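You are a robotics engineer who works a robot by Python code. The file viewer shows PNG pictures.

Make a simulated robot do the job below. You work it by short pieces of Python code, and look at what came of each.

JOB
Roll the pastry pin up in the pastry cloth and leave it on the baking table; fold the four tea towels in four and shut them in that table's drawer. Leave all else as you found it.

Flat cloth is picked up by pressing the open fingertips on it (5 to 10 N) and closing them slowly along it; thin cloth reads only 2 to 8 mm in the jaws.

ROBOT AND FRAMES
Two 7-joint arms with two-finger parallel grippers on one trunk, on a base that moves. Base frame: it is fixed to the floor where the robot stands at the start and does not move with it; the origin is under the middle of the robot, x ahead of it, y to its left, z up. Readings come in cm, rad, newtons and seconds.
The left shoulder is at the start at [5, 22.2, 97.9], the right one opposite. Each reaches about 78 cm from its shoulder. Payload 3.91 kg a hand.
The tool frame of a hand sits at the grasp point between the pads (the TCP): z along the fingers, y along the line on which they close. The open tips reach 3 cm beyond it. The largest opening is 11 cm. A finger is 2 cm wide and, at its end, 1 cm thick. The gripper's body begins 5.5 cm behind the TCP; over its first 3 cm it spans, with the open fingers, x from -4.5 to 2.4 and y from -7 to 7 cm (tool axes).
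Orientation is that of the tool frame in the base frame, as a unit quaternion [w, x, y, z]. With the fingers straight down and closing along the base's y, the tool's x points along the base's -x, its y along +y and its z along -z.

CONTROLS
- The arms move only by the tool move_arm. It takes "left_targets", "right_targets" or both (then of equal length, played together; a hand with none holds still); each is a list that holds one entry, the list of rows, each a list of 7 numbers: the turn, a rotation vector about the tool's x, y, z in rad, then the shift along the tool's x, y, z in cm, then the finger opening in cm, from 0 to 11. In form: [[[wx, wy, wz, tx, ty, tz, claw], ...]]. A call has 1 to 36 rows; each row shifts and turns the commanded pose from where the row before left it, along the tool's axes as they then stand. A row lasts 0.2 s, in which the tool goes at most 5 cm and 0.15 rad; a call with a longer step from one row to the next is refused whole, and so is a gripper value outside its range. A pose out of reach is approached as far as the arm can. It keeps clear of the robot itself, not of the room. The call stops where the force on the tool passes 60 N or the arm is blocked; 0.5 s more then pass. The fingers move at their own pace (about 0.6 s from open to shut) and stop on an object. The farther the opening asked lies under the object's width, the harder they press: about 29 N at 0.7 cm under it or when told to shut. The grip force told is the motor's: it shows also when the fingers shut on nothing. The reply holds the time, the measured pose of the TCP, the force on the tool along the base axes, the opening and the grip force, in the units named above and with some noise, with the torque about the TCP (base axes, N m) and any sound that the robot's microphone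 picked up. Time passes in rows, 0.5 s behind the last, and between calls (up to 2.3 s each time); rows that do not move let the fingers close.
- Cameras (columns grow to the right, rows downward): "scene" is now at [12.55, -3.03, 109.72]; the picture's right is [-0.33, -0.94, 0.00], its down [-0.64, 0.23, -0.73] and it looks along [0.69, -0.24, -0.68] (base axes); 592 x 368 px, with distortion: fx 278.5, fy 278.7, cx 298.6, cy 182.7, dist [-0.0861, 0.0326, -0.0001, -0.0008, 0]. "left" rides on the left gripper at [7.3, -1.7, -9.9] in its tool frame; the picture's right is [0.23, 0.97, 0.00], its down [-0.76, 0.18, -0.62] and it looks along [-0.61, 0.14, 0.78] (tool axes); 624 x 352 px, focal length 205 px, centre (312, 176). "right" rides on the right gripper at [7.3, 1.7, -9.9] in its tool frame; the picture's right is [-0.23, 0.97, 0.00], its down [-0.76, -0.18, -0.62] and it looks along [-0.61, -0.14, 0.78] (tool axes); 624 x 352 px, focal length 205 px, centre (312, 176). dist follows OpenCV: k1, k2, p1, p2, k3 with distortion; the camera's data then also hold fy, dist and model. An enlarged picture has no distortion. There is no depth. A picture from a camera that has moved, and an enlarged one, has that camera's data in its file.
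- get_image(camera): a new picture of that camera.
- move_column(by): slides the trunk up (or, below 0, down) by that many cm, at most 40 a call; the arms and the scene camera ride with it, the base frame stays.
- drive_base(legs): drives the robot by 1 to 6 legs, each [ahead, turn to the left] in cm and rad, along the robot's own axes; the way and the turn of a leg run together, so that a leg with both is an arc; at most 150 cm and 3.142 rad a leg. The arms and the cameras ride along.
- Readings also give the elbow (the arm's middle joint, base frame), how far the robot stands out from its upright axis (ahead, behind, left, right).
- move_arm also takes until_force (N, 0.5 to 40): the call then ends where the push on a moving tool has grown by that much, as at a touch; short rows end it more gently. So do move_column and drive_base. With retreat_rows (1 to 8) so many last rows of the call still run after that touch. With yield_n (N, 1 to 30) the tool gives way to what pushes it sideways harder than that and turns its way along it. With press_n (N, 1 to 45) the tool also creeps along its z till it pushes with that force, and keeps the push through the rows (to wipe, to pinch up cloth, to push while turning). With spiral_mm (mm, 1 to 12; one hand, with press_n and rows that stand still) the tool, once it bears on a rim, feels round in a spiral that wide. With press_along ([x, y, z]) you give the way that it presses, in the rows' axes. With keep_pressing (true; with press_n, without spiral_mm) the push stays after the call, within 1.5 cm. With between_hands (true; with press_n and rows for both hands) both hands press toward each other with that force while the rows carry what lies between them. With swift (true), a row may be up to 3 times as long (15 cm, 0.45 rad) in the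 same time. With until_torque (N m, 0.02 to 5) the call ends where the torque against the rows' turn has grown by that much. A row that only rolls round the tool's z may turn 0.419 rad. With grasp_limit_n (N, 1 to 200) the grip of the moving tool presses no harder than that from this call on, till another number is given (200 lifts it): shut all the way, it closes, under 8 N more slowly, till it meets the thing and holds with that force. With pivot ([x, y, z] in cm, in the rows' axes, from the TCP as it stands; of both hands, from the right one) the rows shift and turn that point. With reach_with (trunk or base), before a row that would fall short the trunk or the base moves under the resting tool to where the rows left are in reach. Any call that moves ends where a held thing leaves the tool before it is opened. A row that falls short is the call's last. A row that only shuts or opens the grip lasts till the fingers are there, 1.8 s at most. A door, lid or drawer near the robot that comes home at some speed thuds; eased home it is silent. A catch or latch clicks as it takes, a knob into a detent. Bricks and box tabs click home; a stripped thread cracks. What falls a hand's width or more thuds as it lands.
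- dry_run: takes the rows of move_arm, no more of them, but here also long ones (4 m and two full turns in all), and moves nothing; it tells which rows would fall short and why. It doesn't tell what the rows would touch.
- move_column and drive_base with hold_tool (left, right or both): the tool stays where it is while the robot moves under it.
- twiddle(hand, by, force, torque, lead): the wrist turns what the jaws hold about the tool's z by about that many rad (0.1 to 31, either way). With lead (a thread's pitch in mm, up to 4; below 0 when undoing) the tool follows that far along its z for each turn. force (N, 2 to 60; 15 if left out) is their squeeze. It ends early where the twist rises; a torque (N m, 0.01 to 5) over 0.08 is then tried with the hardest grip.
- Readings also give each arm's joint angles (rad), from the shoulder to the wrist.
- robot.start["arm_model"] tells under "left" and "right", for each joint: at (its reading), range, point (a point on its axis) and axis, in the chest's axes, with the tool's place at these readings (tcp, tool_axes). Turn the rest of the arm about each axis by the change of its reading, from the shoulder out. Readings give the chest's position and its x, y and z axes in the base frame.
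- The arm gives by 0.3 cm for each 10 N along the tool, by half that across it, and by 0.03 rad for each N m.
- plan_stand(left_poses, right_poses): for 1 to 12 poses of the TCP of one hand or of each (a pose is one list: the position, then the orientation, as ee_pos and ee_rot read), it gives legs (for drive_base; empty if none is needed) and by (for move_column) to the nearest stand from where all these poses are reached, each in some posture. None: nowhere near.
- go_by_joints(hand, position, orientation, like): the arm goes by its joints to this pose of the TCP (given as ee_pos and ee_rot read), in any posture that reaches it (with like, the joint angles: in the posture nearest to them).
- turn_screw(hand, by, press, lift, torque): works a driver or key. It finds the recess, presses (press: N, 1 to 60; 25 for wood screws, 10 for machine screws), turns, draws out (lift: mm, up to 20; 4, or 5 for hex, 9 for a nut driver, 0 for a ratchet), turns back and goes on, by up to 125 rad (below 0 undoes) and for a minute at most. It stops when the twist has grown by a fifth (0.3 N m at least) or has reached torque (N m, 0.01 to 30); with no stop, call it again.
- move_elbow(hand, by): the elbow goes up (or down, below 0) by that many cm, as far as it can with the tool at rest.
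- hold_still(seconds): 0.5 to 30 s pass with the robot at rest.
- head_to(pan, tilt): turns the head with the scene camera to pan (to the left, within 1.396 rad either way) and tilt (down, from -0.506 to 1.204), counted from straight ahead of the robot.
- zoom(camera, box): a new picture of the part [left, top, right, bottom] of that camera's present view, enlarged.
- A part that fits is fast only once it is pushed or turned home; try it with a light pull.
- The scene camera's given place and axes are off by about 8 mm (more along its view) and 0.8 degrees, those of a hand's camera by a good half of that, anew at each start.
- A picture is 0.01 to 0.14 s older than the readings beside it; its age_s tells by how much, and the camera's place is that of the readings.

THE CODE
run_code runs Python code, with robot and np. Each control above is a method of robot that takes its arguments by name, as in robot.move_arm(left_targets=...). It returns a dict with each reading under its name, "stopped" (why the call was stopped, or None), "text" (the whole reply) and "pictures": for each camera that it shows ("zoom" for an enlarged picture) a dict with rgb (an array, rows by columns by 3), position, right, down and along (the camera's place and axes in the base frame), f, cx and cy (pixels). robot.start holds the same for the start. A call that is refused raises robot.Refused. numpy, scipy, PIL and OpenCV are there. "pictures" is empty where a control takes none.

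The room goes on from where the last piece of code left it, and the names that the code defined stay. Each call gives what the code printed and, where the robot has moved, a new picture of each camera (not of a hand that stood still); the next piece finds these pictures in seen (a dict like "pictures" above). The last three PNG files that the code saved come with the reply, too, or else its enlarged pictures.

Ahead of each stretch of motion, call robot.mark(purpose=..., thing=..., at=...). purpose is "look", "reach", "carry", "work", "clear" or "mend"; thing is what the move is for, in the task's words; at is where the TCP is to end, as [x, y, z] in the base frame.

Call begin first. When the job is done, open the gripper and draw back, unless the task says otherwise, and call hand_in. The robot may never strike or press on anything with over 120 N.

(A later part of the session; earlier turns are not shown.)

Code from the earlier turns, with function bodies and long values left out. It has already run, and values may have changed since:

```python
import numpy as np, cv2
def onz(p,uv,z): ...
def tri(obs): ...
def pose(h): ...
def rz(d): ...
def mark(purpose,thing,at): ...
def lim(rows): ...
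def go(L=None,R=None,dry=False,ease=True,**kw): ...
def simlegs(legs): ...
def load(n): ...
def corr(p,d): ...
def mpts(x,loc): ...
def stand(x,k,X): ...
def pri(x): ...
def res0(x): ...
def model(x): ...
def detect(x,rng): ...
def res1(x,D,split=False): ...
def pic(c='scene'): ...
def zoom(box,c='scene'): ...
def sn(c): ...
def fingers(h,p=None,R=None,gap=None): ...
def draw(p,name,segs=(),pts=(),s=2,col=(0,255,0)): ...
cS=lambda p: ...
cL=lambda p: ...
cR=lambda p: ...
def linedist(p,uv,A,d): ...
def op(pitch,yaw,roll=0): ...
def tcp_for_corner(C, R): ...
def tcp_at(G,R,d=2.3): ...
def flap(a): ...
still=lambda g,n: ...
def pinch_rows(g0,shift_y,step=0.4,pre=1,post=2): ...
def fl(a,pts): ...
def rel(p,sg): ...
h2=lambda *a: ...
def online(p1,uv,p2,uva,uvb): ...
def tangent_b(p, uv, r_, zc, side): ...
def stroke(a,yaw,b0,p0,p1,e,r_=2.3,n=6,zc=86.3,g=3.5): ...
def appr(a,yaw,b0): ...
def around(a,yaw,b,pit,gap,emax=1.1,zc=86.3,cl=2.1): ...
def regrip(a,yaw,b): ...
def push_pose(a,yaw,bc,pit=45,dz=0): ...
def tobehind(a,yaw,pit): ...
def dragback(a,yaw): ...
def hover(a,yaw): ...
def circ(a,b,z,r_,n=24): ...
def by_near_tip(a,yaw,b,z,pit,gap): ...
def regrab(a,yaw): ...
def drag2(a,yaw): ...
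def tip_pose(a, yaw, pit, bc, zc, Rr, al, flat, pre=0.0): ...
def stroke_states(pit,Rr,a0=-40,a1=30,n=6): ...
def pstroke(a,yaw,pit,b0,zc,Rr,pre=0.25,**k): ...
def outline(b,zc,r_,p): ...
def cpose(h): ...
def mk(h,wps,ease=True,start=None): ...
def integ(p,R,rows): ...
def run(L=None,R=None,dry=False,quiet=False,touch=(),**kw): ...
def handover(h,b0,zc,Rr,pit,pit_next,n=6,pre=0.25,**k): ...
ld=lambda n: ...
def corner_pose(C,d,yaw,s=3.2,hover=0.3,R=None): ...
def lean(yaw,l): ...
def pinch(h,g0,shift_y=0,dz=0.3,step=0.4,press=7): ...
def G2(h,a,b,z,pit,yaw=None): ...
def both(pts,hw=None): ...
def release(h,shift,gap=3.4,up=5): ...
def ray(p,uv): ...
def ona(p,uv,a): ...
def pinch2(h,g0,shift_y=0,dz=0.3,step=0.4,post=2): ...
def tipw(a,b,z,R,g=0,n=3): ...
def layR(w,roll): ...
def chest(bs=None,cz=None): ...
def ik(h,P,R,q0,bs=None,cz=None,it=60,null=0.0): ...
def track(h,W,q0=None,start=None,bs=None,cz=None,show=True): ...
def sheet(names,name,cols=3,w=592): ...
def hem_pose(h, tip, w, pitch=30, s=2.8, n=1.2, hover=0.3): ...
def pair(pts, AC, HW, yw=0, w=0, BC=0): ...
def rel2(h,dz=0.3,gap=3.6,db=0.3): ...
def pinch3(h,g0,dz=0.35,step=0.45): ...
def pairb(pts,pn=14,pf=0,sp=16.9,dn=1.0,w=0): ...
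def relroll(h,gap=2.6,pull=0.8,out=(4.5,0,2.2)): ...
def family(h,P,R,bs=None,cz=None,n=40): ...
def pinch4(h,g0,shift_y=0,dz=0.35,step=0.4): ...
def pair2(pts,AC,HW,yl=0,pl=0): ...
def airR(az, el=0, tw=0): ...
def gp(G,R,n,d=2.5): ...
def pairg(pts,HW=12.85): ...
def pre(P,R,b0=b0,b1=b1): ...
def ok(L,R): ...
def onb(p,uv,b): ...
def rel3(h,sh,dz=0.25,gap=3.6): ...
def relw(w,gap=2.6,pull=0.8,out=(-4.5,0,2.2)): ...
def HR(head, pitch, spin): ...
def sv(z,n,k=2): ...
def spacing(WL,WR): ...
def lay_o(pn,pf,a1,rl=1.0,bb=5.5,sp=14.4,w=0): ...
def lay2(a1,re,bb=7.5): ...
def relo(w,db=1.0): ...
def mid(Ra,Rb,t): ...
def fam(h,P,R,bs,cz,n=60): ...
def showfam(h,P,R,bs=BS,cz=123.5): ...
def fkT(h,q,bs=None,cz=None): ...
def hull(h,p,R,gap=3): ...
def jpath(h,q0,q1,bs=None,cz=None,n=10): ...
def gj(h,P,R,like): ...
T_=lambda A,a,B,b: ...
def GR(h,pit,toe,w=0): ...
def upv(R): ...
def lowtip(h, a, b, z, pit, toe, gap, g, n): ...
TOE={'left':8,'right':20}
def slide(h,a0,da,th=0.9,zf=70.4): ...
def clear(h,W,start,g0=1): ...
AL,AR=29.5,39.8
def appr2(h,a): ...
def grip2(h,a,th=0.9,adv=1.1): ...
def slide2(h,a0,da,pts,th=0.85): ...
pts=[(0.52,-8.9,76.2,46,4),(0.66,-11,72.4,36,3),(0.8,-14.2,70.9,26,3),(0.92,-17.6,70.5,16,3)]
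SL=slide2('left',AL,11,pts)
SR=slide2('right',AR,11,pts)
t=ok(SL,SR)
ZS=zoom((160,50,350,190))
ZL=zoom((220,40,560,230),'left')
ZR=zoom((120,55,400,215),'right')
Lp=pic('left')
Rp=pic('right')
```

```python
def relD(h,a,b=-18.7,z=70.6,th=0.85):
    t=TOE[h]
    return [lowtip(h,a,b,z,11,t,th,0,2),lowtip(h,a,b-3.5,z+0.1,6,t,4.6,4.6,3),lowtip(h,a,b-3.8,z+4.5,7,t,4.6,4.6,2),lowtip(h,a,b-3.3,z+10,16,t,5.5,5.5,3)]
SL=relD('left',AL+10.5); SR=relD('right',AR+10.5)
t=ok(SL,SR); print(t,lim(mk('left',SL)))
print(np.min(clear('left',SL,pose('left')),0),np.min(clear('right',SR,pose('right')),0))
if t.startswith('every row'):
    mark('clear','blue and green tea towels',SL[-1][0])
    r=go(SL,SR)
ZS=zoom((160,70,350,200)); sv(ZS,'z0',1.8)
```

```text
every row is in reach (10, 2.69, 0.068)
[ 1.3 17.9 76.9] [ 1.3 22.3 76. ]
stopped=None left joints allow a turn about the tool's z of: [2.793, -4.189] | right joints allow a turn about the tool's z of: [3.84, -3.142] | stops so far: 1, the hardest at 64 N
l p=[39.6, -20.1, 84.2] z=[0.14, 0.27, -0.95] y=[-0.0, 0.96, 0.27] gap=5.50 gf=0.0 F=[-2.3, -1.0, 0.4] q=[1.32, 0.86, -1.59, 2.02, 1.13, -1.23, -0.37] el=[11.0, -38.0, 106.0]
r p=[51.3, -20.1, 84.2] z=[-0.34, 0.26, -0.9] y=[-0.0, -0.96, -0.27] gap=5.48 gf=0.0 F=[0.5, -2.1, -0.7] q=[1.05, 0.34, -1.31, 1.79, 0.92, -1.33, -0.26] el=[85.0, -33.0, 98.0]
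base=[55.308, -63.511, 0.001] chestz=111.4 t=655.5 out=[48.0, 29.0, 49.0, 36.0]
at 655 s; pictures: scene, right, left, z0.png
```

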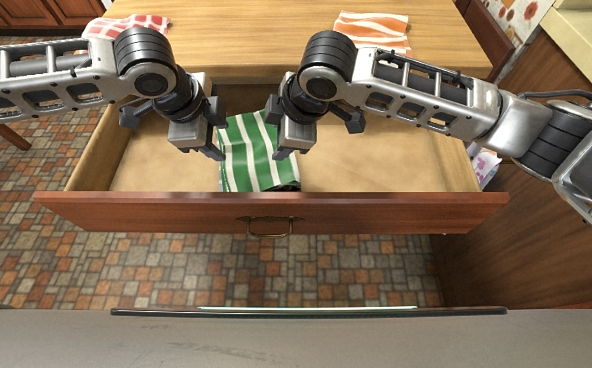

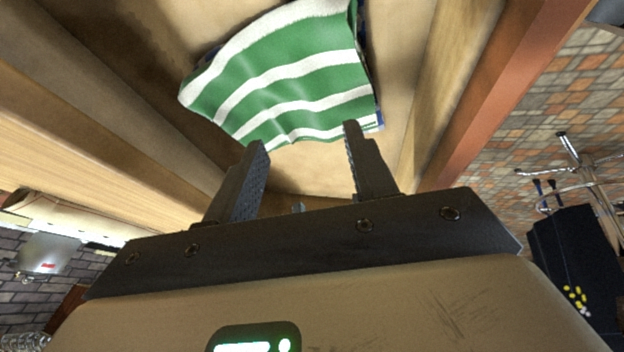

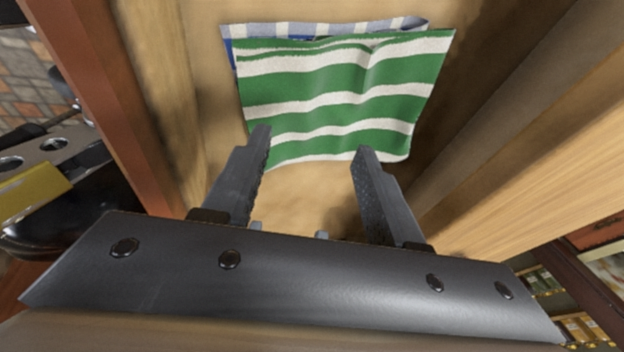

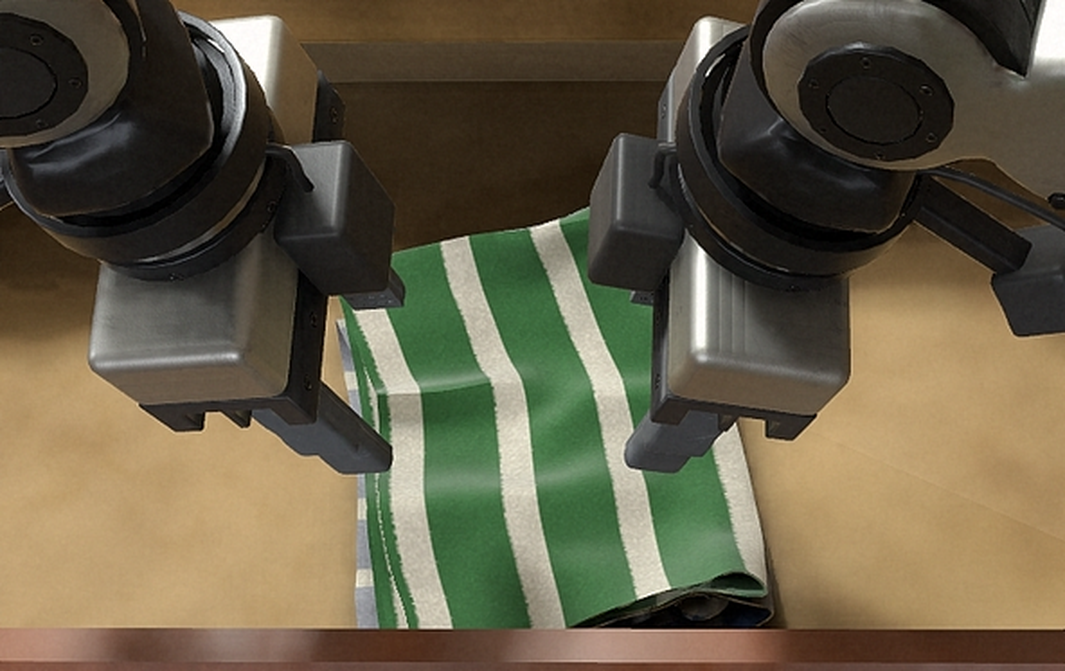

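```python
TOE={'left':14,'right':8}
AL,AR=65.0,74.3
def toappr(h,a):
    s=np.tan(np.radians(TOE[h]))*(-1 if h=='left' else 1); p,R=pose(h); t0=8 if h=='left' else 20
    return [lowtip(h,p[0]+(a-p[0])*0.45,-17,83.0,42,(t0+TOE[h])/2,8,8,5),lowtip(h,a+s*6,-7,80.3,76,TOE[h],10,10,7)]
WL=toappr('left',AL); WR=toappr('right',AR)
t=ok(WL,WR); print(t,lim(mk('left',WL)),lim(mk('right',WR)))
print(np.min(clear('left',WL,pose('left')),0),np.min(clear('right',WR,pose('right')),0))
track('left',WL+appr2('left',AL)[1:]+slide('left',AL,0)); track('right',WR+appr2('right',AR)[1:]+slide('right',AR,0))
```

```text
every row is in reach (12, 2.83, 0.108) (12, 2.85, 0.108)
[ 5.1 22.2 80.2] [ 5.1  6.8 80.3]
5 [ 1.3   0.58 -1.61  2.03  0.55 -1.26 -0.03] 0.0 0.0 [ 18. -33. 104.]
12 [ 1.14  0.14 -1.76  1.49 -0.27 -1.16  0.25] 0.0 0.0 [ 31. -31.  99.]
17 [ 1.18  0.01 -1.73  1.16 -0.23 -0.93  0.25] 0.0 0.0 [ 35. -31. 100.]
21 [ 1.21  0.08 -1.69  1.39  0.02 -1.06  0.12] 0.0 0.0 [ 33. -31. 101.]
25 [ 1.19  0.09 -1.67  1.43  0.25 -1.07  0.04] 0.0 0.0 [ 32. -31. 100.]
29 [ 1.13  0.08 -1.68  1.37  0.41 -1.03 -0.01] 0.0 0.0 [ 33. -31.  99.]
33 [ 1.1   0.07 -1.67  1.33  0.6  -1.01 -0.1 ] 0.0 0.0 [ 33. -32.  98.]
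37 [ 1.09  0.07 -1.62  1.33  0.87 -1.08 -0.21] 0.0 0.0 [ 33. -32.  97.]
41 [ 1.07  0.06 -1.56  1.29  1.11 -1.16 -0.32] 0.0 0.0 [ 33. -32.  97.]
5 [ 1.06  0.67 -1.35  2.07  0.52 -1.25 -0.25] 0.0 0.0 [ 95. -37. 100.]
12 [ 0.77  0.92 -1.3   1.88 -0.44 -0.79  0.11] 0.0 0.0 [100. -44.  98.]
17 [ 0.89  0.78 -1.3   1.63 -0.35 -0.68  0.05] 0.0 0.0 [ 97. -40.  98.]
21 [ 0.97  0.88 -1.38  1.83 -0.03 -0.8  -0.1 ] 0.0 0.0 [ 99. -41. 100.]
25 [ 1.02  0.91 -1.45  1.87  0.26 -0.85 -0.22] 0.0 0.0 [100. -41. 101.]
29 [ 1.01  0.88 -1.52  1.81  0.44 -0.84 -0.29] 0.0 0.0 [ 99. -41. 101.]
33 [ 1.03  0.86 -1.57  1.77  0.66 -0.87 -0.39] 0.0 0.0 [ 99. -40. 101.]
37 [ 1.08  0.86 -1.6   1.77  0.96 -0.97 -0.52] 0.0 0.0 [ 99. -40. 101.]
41 [ 1.11  0.84 -1.6   1.72  1.22 -1.1  -0.64] 0.0 0.0 [ 98. -39. 102.]
at 655 s; pictures: scene
```

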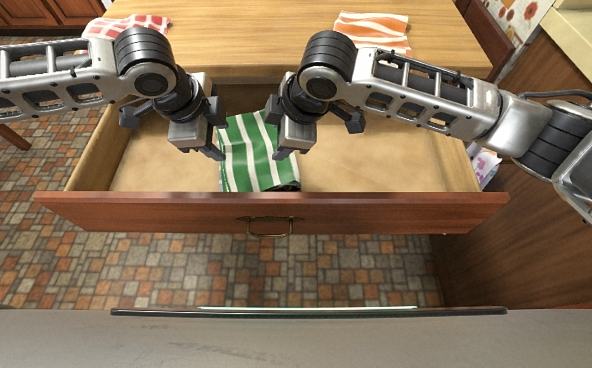

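```python
mark('reach','orange tea towel',WL[-1][0])
r=go(WL,WR)
ZL=zoom((210,0,450,220),'left'); sv(ZL,'l0',2)
ZR=zoom((180,0,420,220),'right'); sv(ZR,'r0',2)
ZS=zoom((310,20,440,100)); sv(ZS,'z0',2)
```

```text
stopped=None left joints allow a turn about the tool's z of: [4.014, -3.142] | right joints allow a turn about the tool's z of: [4.363, -3.84] | stops so far: 1, the hardest at 64 N
l p=[62.9, -8.6, 85.9] z=[0.24, 0.94, -0.23] y=[-0.0, 0.24, 0.97] gap=10.01 gf=0.0 F=[-1.7, -1.0, 1.5] q=[1.13, 0.12, -1.76, 1.48, -0.28, -1.16, 0.25] el=[31.0, -32.0, 98.0]
r p=[75.5, -8.6, 85.8] z=[-0.14, 0.96, -0.24] y=[0.0, -0.25, -0.97] gap=9.97 gf=0.1 F=[-0.9, -1.4, -0.2] q=[0.74, 0.92, -1.27, 1.88, -0.44, -0.78, 0.08] el=[100.0, -45.0, 98.0]
base=[55.311, -63.52, 0.001] chestz=111.4 t=658.5 out=[59.0, 29.0, 30.0, 52.0]
at 659 s; pictures: scene, right, left, l0.png, r0.png, z0.png
```

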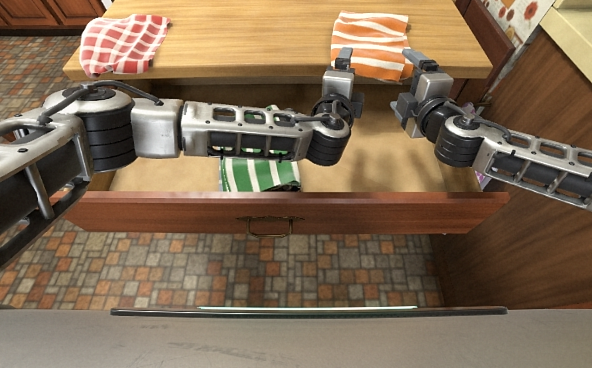

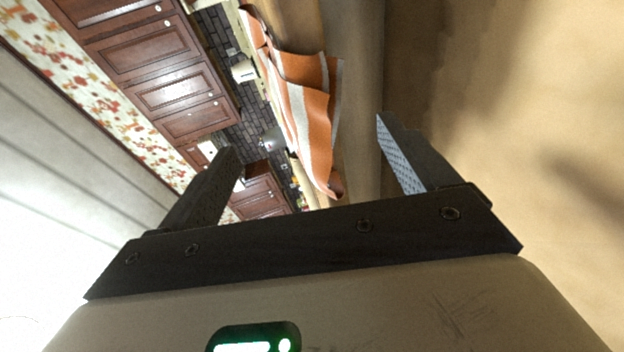

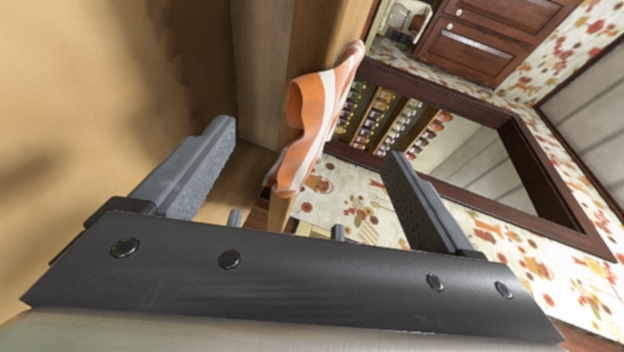

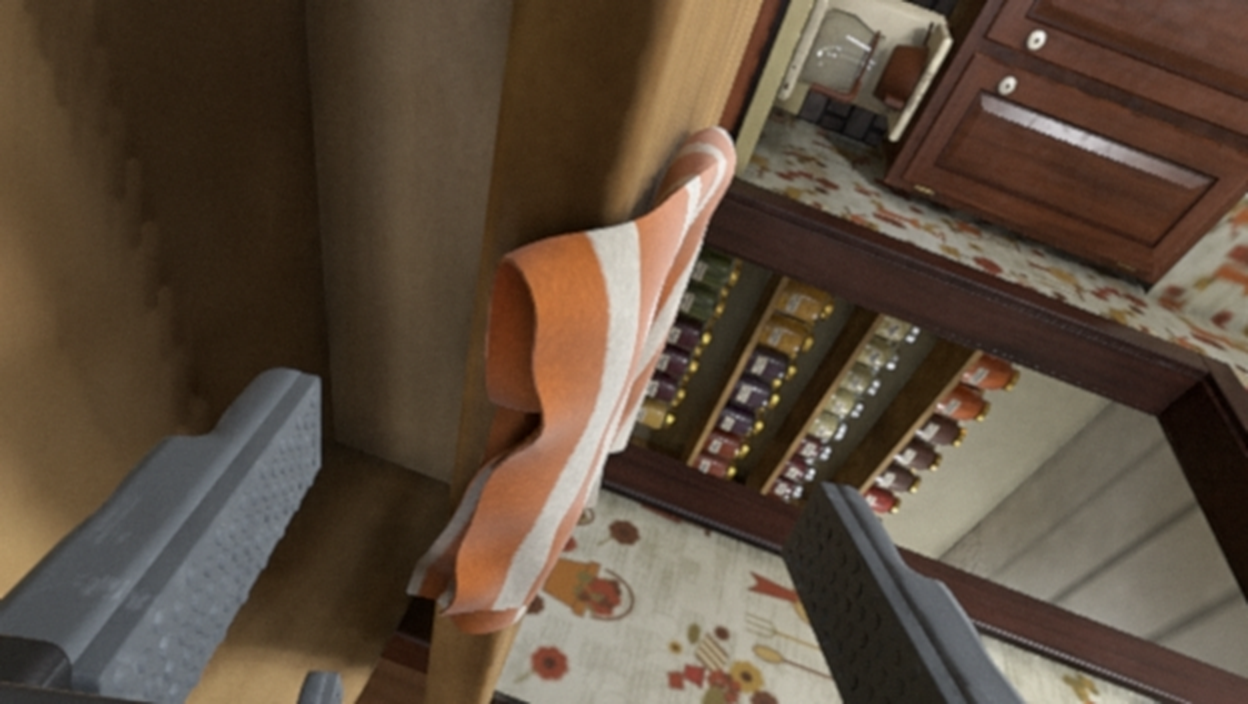

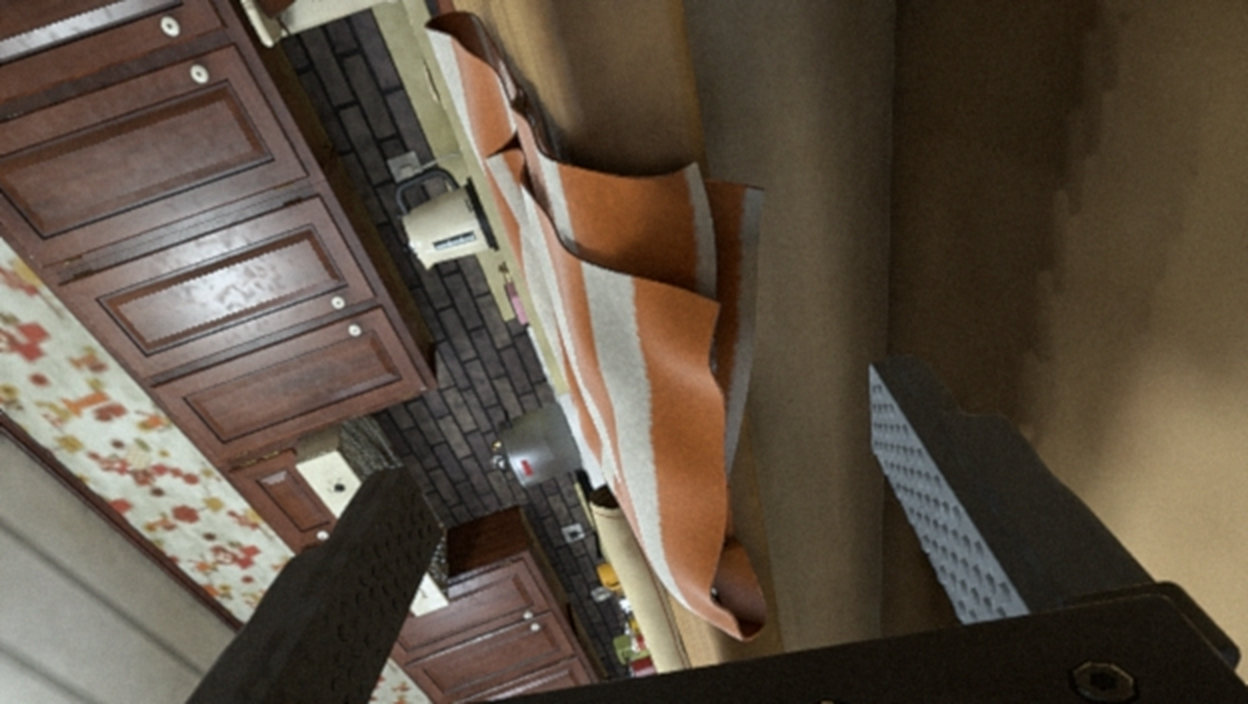

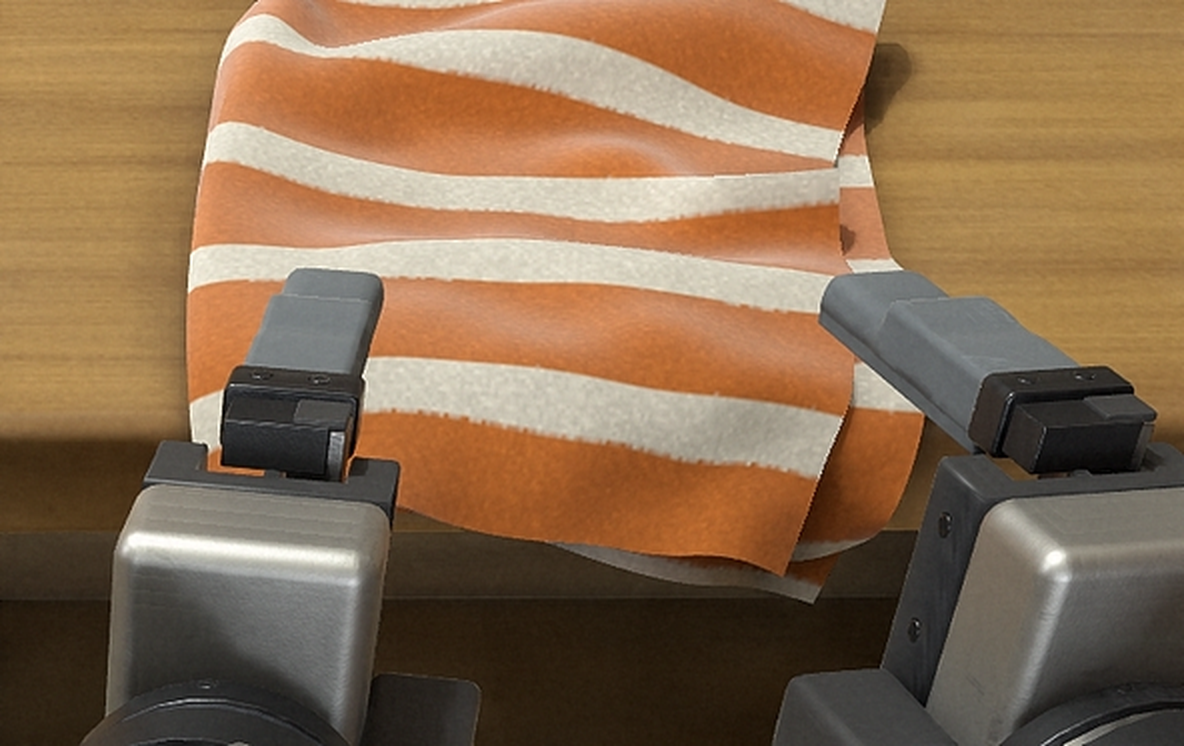

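```python
print('top corner',T_(ZR,(718,302),ZS,(783,573)),T_(ZL,(443,613),ZS,(783,573)))
print('third corner',T_(ZR,(765,189),ZS,(813,602)),T_(ZL,(408,595),ZS,(813,602)))
print('second corner',T_(ZR,(697,163),ZS,(880,535)))
print('fold hem',T_(ZL,(507,258),ZR,(745,640)))
print('wave',T_(ZL,(490,403),ZR,(737,540)))
Z1_=zoom((255,100,320,200),'left'); sv(Z1_,'l1',2)
Z2_=zoom((300,30,370,130),'right'); sv(Z2_,'r1',2)
```

```text
top corner [array([76.21, -2.29, 81.63]), array([0.08, 0.08])] [array([76.16, -2.31, 81.88]), array([0.11, 0.11])]
third corner [array([77.85, -0.89, 79.62]), array([0.09, 0.09])] [array([77.75, -1.11, 79.97]), array([0.06, 0.06])]
second corner [array([78.96, -0.65, 81.29]), array([0.28, 0.28])]
fold hem [array([61.7 , -1.75, 82.43]), array([0.29, 0.29])]
wave [array([66.56, -0.87, 82.03]), array([0.03, 0.03])]
at 659 s; pictures: l1.png, r1.png
```

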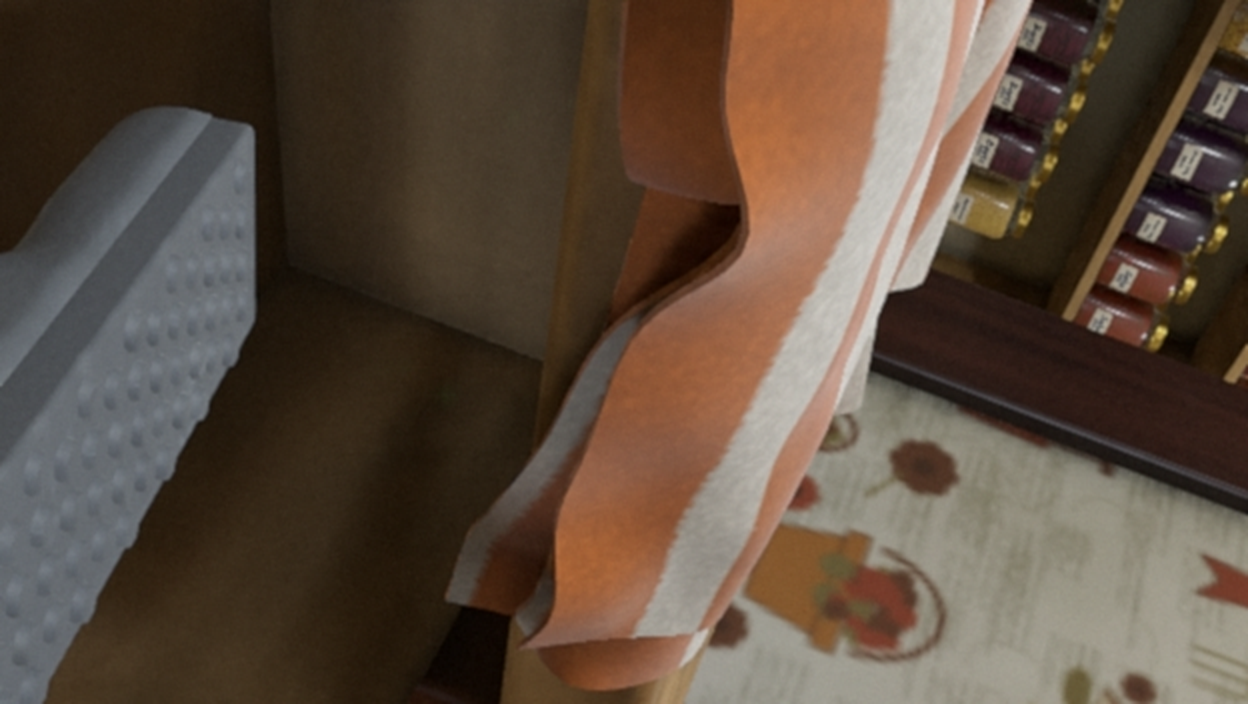

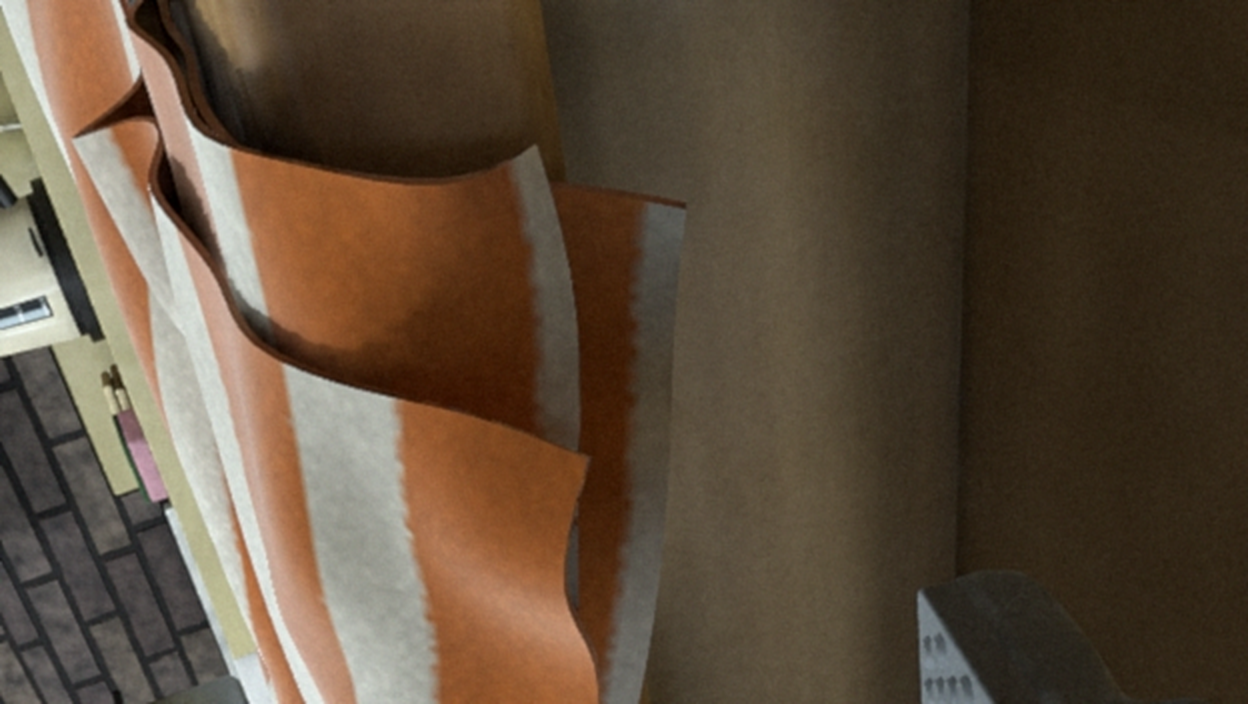

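```python
AL,AR=64.8,74.0
def scoop(h,a,z0,th=0.45,adv=1.1):
    t=TOE[h]; k=np.sin(np.radians(t))*1.0; s=np.tan(np.radians(t))*(-1 if h=='left' else 1)
    L=lambda b,z,gap,n,g=None,aa=a: lowtip(h,aa,b-k,z,76,t,gap,gap if g is None else g,n)
    return [L(-3.5,z0,10.4,3,aa=a+s*3.5),L(0.3,z0,10.4,4),L(0.5,81.4,8.4,3),L(0.0,82.7,7.2,2),L(-0.8,84.1,5.9,2),L(-0.8,85.2,4.8,1),L(adv,85.3,4.2,3),L(adv,85.3,th+0.5,4),L(adv,85.3,th,1,0),L(adv,85.3,th,2,0)]
WL=scoop('left',AL,80.0); WR=scoop('right',AR,78.7)
t=ok(WL,WR); print(t,lim(mk('left',WL)),lim(mk('right',WR)))
print(np.min(clear('left',WL,pose('left')),0),np.min(clear('right',WR,pose('right')),0))
if t.startswith('every row'):
    mark('reach','orange tea towel',WL[-1][0])
    r=go(WL[:6],WR[:6])
ZL=zoom((200,20,440,220),'left'); sv(ZL,'l0',1.8)
ZR=zoom((190,20,430,220),'right'); sv(ZR,'r0',1.8)
```

```text
every row is in reach (25, 1.28, 0.003) (25, 1.4, 0.002)
[ 5.2 20.9 80.1] [ 4.6  5.5 78.9]
stopped=None left joints allow a turn about the tool's z of: [3.84, -3.316] | right joints allow a turn about the tool's z of: [4.014, -3.84] | stops so far: 1, the hardest at 64 N
l p=[64.0, -3.4, 88.3] z=[0.25, 0.94, -0.24] y=[0.0, 0.24, 0.97] gap=4.82 gf=0.2 F=[-2.5, -0.1, 0.9] q=[1.2, 0.05, -1.71, 1.28, -0.18, -1.0, 0.2] el=[33.0, -31.0, 100.0]
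r p=[74.4, -3.2, 88.2] z=[-0.14, 0.96, -0.24] y=[0.0, -0.24, -0.97] gap=4.82 gf=0.0 F=[0.8, -0.4, -0.8] q=[0.89, 0.82, -1.29, 1.72, -0.3, -0.72, 0.0] el=[98.0, -41.0, 98.0]
base=[55.308, -63.511, 0.001] chestz=111.4 t=661.9 out=[64.0, 29.0, 29.0, 50.0]
at 662 s; pictures: scene, right, left, l0.png, r0.png
```

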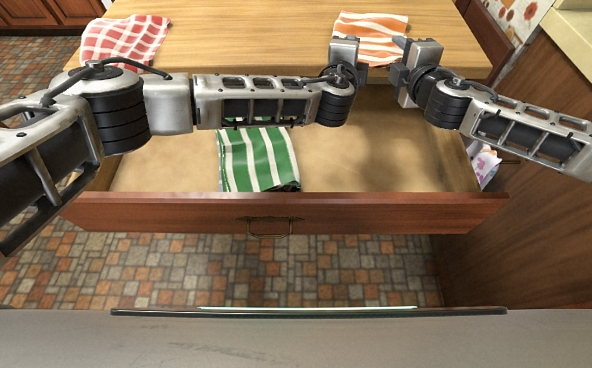

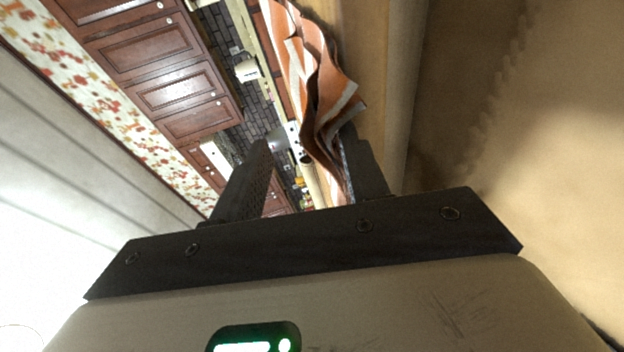

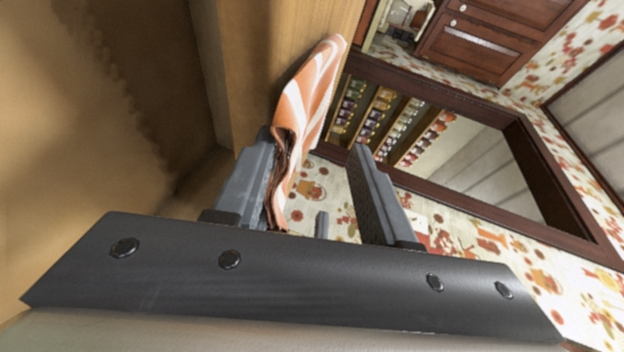

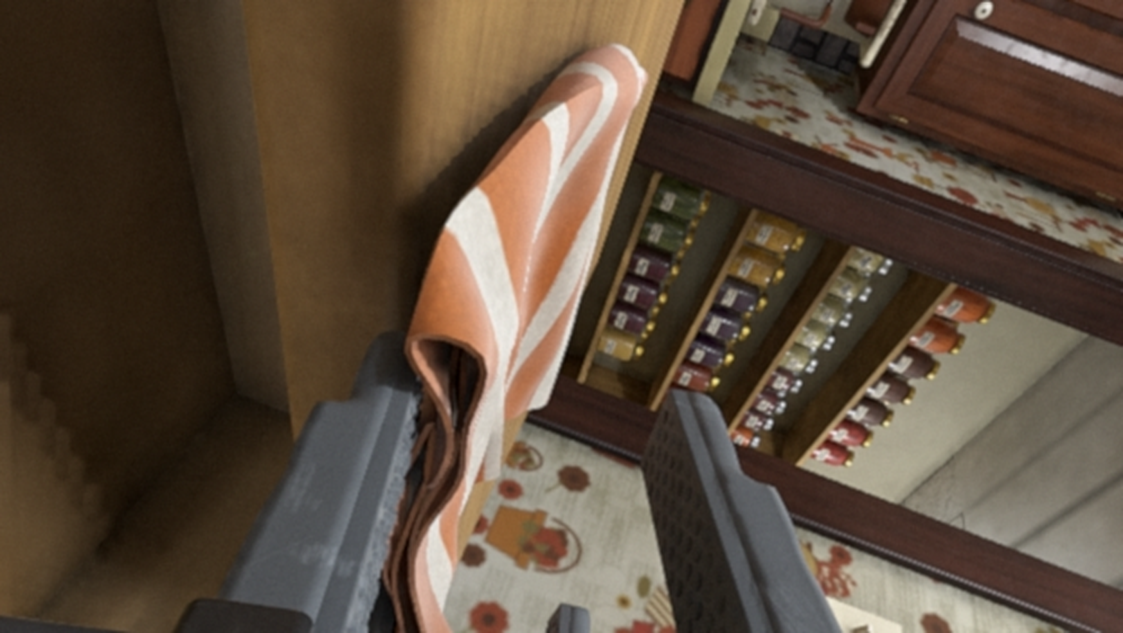

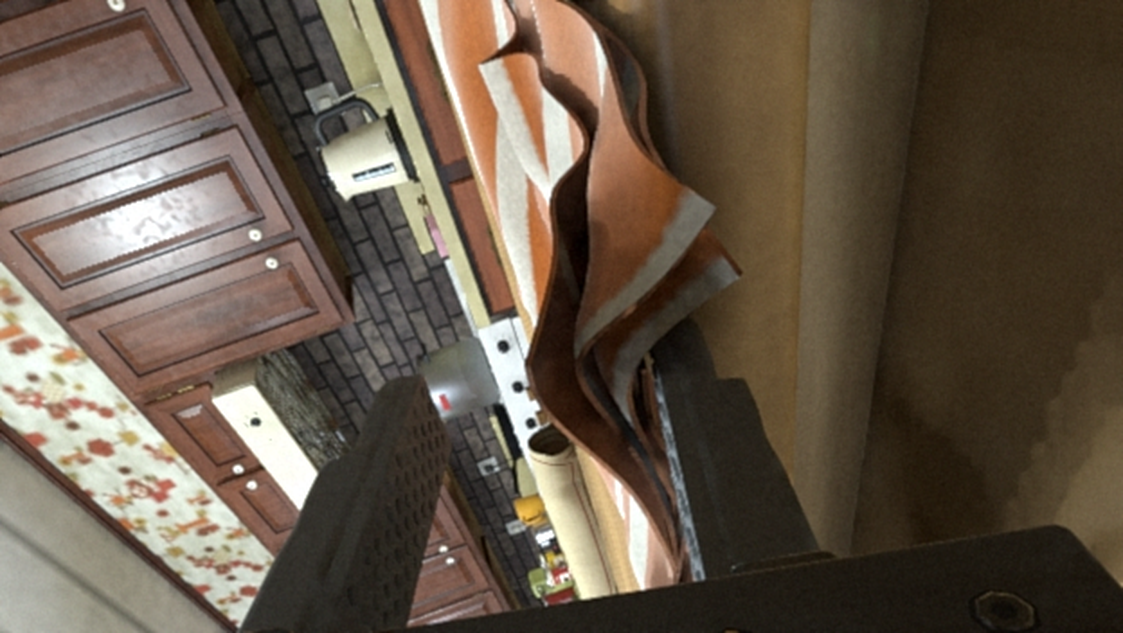

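```python
mark('reach','orange tea towel',WL[-1][0])
r=go(WL[6:],WR[6:],grasp_limit_n=200)
ZL=zoom((200,20,440,220),'left'); sv(ZL,'l0',1.8)
ZR=zoom((190,20,430,220),'right'); sv(ZR,'r0',1.8)
```

```text
stopped=None left joints allow a turn about the tool's z of: [3.84, -3.491] | right joints allow a turn about the tool's z of: [4.014, -4.014] | stops so far: 1, the hardest at 64 N
l p=[64.0, -1.8, 86.2] z=[0.24, 0.94, -0.23] y=[0.0, 0.24, 0.97] gap=0.53 gf=28.9 F=[-1.2, -1.1, 3.0] q=[1.16, 0.01, -1.71, 1.14, -0.24, -0.93, 0.24] el=[34.0, -31.0, 99.0]
r p=[74.4, -1.8, 86.3] z=[-0.14, 0.96, -0.23] y=[-0.01, -0.24, -0.97] gap=1.06 gf=28.1 F=[0.4, 0.1, 1.4] q=[0.86, 0.77, -1.26, 1.61, -0.36, -0.67, 0.04] el=[96.0, -41.0, 97.0]
base=[55.311, -63.52, 0.001] chestz=111.4 t=664.1 out=[65.0, 29.0, 29.0, 48.0]
at 664 s; pictures: scene, right, left, l0.png, r0.png
```

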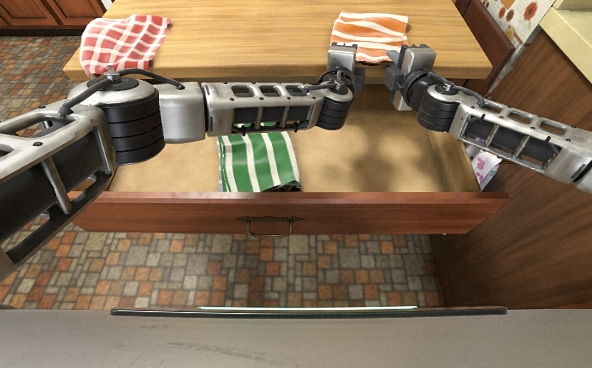

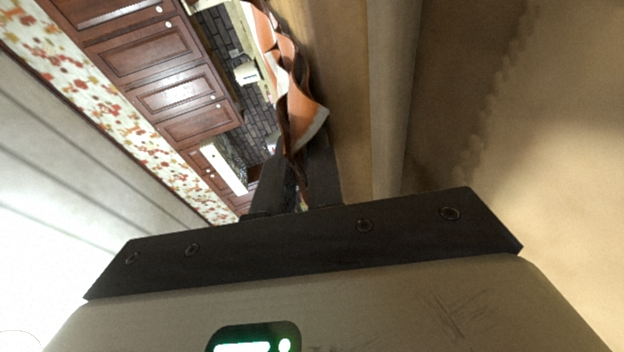

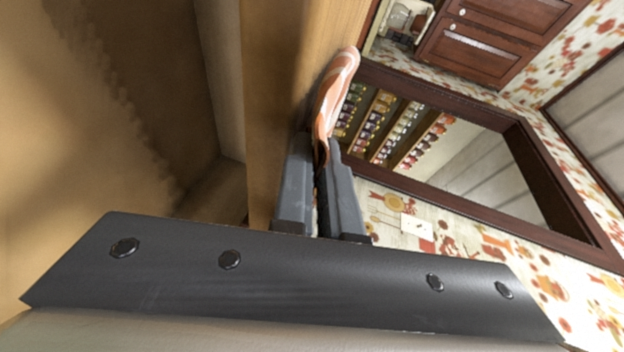

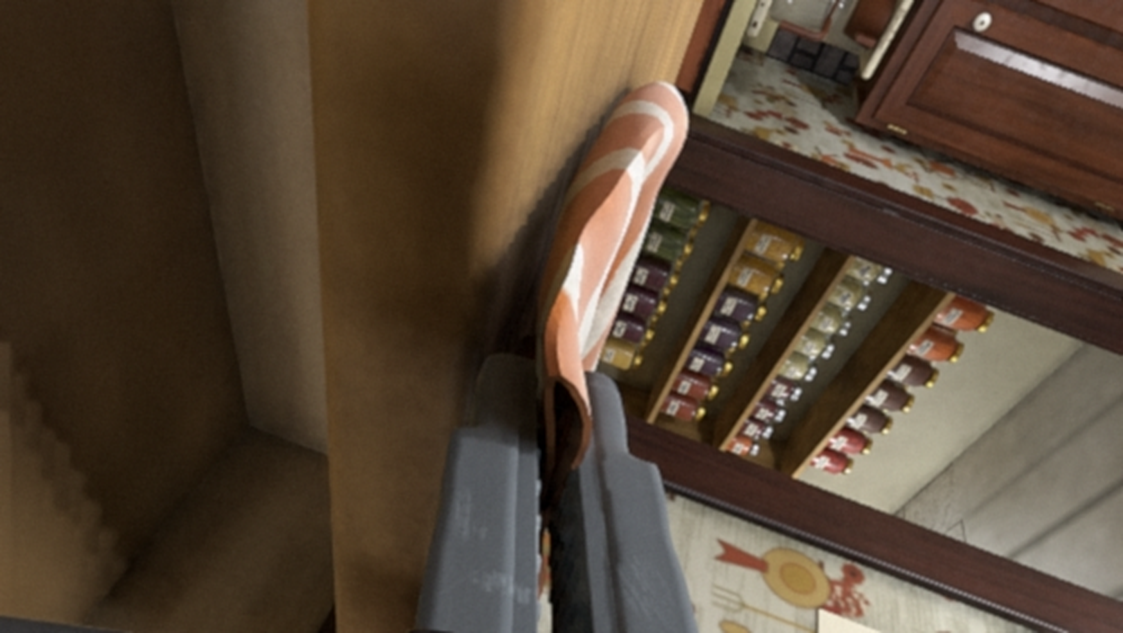

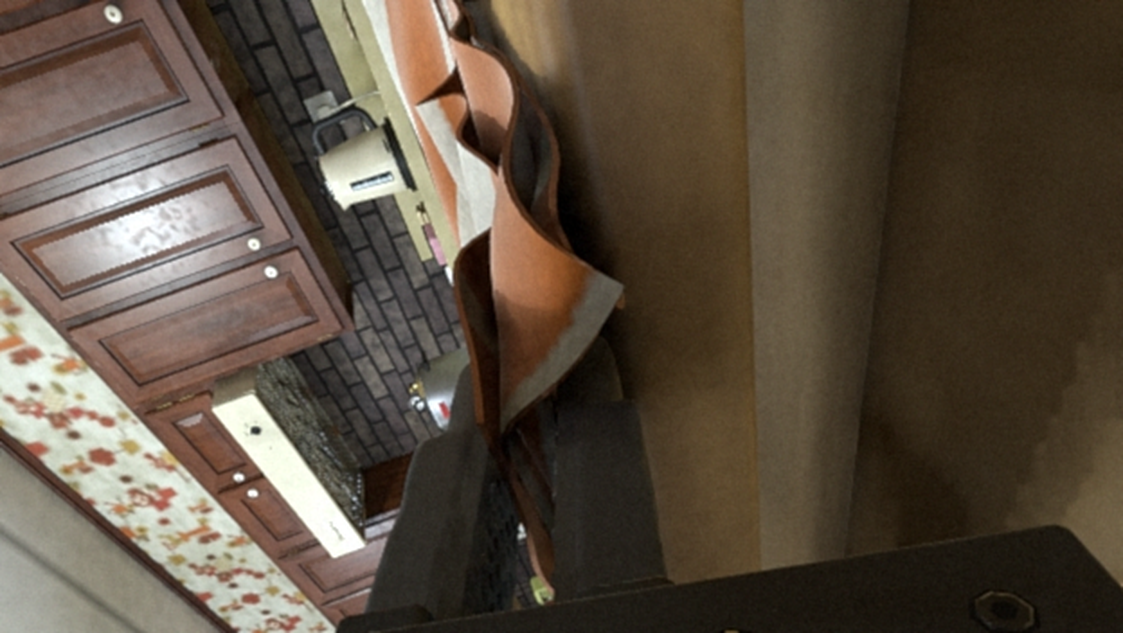

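```python
ptsA=[(0,-3.6,85.0,66,4),(0,-7,81,53,4)]
SL=slide2('left',AL,0,ptsA,0.5); SR=slide2('right',AR,0,ptsA,0.9)
t=ok(SL,SR); print(t)
if t.startswith('every row'):
    mark('carry','orange tea towel',(AL,-18,73))
    r=go(SL,SR)
ZL=zoom((200,40,460,220),'left'); sv(ZL,'l0',1.8)
ZR=zoom((160,20,430,220),'right'); sv(ZR,'r0',1.8)
ZS=zoom((310,20,450,125)); sv(ZS,'z0',1.8)
```

```text
every row is in reach
stopped=None left joints allow a turn about the tool's z of: [3.84, -2.967] | right joints allow a turn about the tool's z of: [4.538, -3.665] | stops so far: 1, the hardest at 64 N
l p=[64.1, -9.2, 83.0] z=[0.24, 0.78, -0.58] y=[-0.0, 0.6, 0.8] gap=0.51 gf=28.7 F=[-2.2, -0.1, 2.5] q=[1.18, 0.09, -1.66, 1.43, 0.24, -1.08, 0.04] el=[32.0, -31.0, 100.0]
r p=[74.4, -9.2, 83.1] z=[-0.14, 0.79, -0.6] y=[0.0, -0.6, -0.8] gap=1.08 gf=28.3 F=[-0.2, -0.3, -0.4] q=[1.0, 0.91, -1.43, 1.87, 0.27, -0.85, -0.24] el=[99.0, -41.0, 101.0]
base=[55.308, -63.511, 0.001] chestz=111.4 t=666.1 out=[58.0, 29.0, 29.0, 51.0]
at 666 s; pictures: scene, right, left, l0.png, r0.png, z0.png
```

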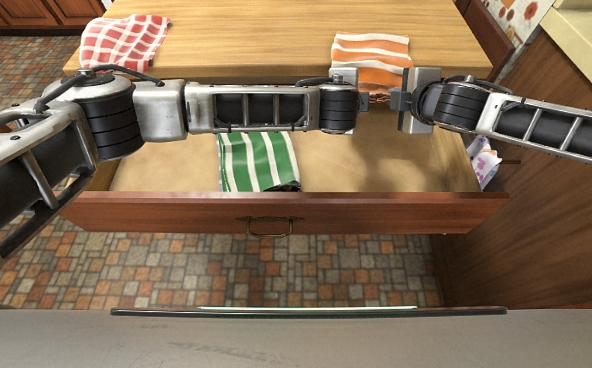

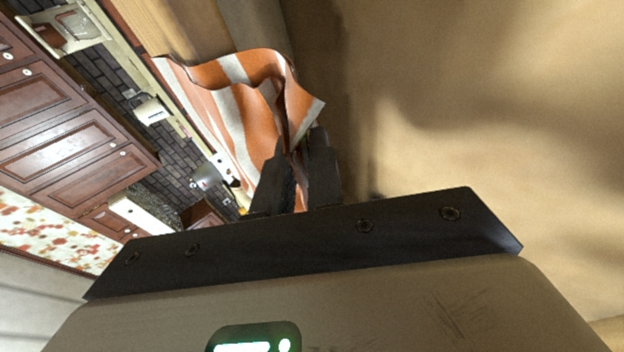

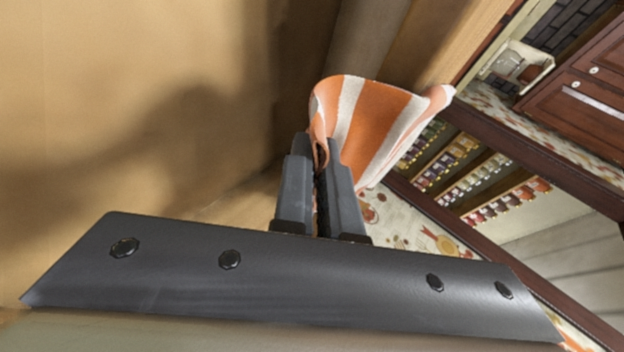

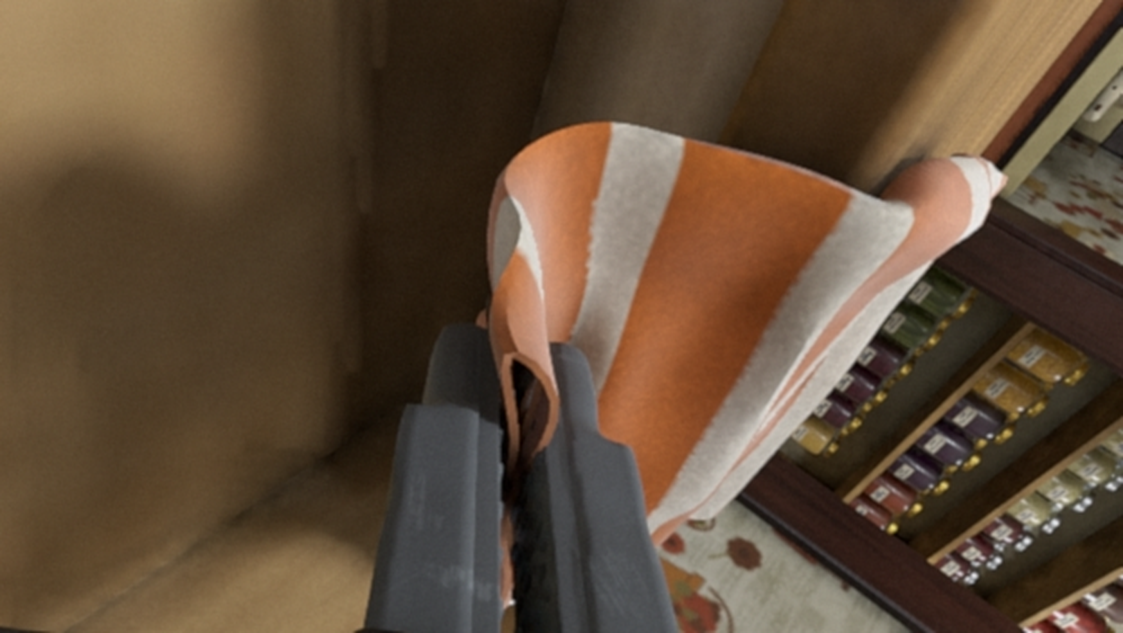

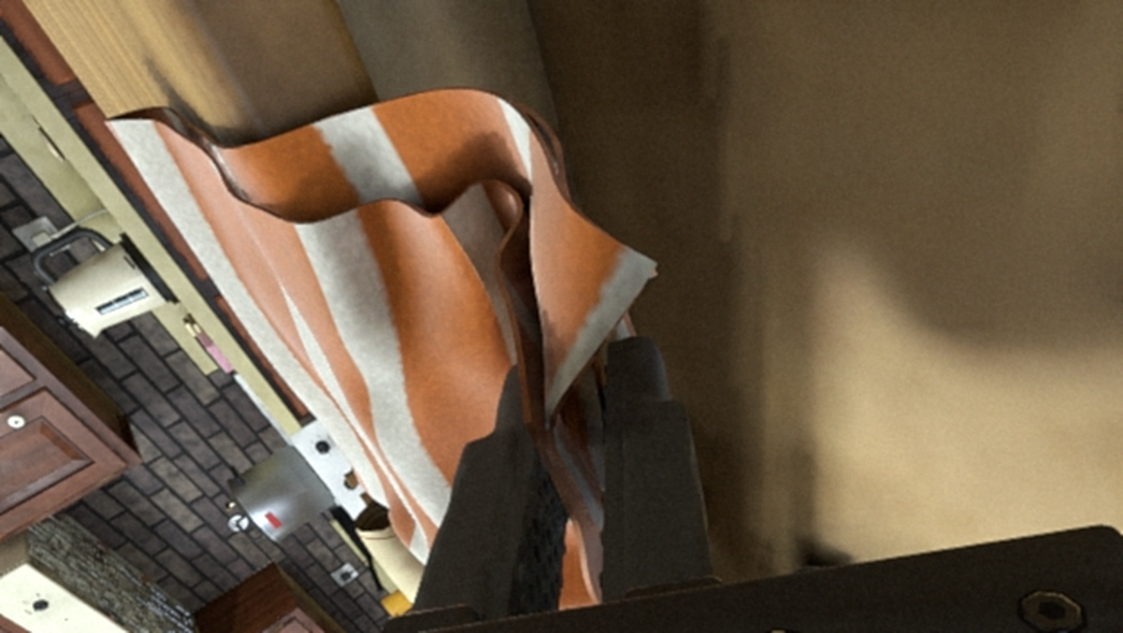

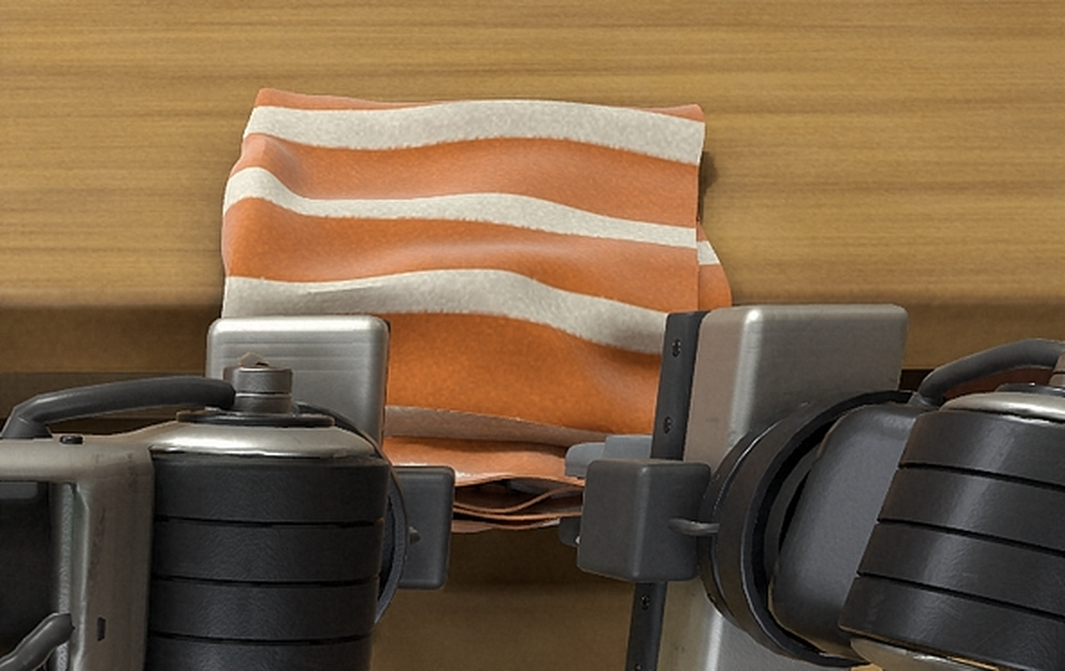

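```python
pts=[(0,-8.9,76.2,46,4),(0,-11.2,72.2,36,3),(0,-14.6,70.5,26,3),(0,-18.2,70.0,15,3)]
SL=slide2('left',AL,0,pts,0.5); SR=slide2('right',AR,0,pts,0.9)
t=ok(SL,SR); print(t,lim(mk('left',SL)))
print(np.min(clear('left',SL,pose('left')),0),np.min(clear('right',SR,pose('right')),0))
if t.startswith('every row'):
    mark('carry','orange tea towel',SL[-1][0])
    r=go(SL,SR)
ZL=zoom((220,40,560,230),'left'); sv(ZL,'l0',1.8)
ZR=zoom((70,30,400,220),'right'); sv(ZR,'r0',1.8)
```

```text
every row is in reach (13, 1.5, 0.073)
[ 1.3 20.7 74.2] [ 1.5  2.  74.7]
stopped=None left joints allow a turn about the tool's z of: [2.967, -3.84] | right joints allow a turn about the tool's z of: [4.538, -2.793] | stops so far: 1, the hardest at 64 N
l p=[64.1, -18.7, 72.9] z=[0.24, 0.25, -0.94] y=[-0.0, 0.97, 0.26] gap=0.53 gf=28.6 F=[-1.5, -0.8, 0.1] q=[1.07, 0.07, -1.62, 1.33, 0.89, -1.08, -0.21] el=[33.0, -32.0, 97.0]
r p=[74.4, -18.5, 73.0] z=[-0.14, 0.25, -0.96] y=[0.0, -0.97, -0.26] gap=1.08 gf=28.1 F=[1.2, -0.2, -1.2] q=[1.05, 0.86, -1.58, 1.76, 0.99, -0.99, -0.54] el=[98.0, -40.0, 101.0]
base=[55.308, -63.511, 0.001] chestz=111.3 t=669.4 out=[49.0, 29.0, 29.0, 50.0]
at 670 s; pictures: scene, right, left, l0.png, r0.png
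```

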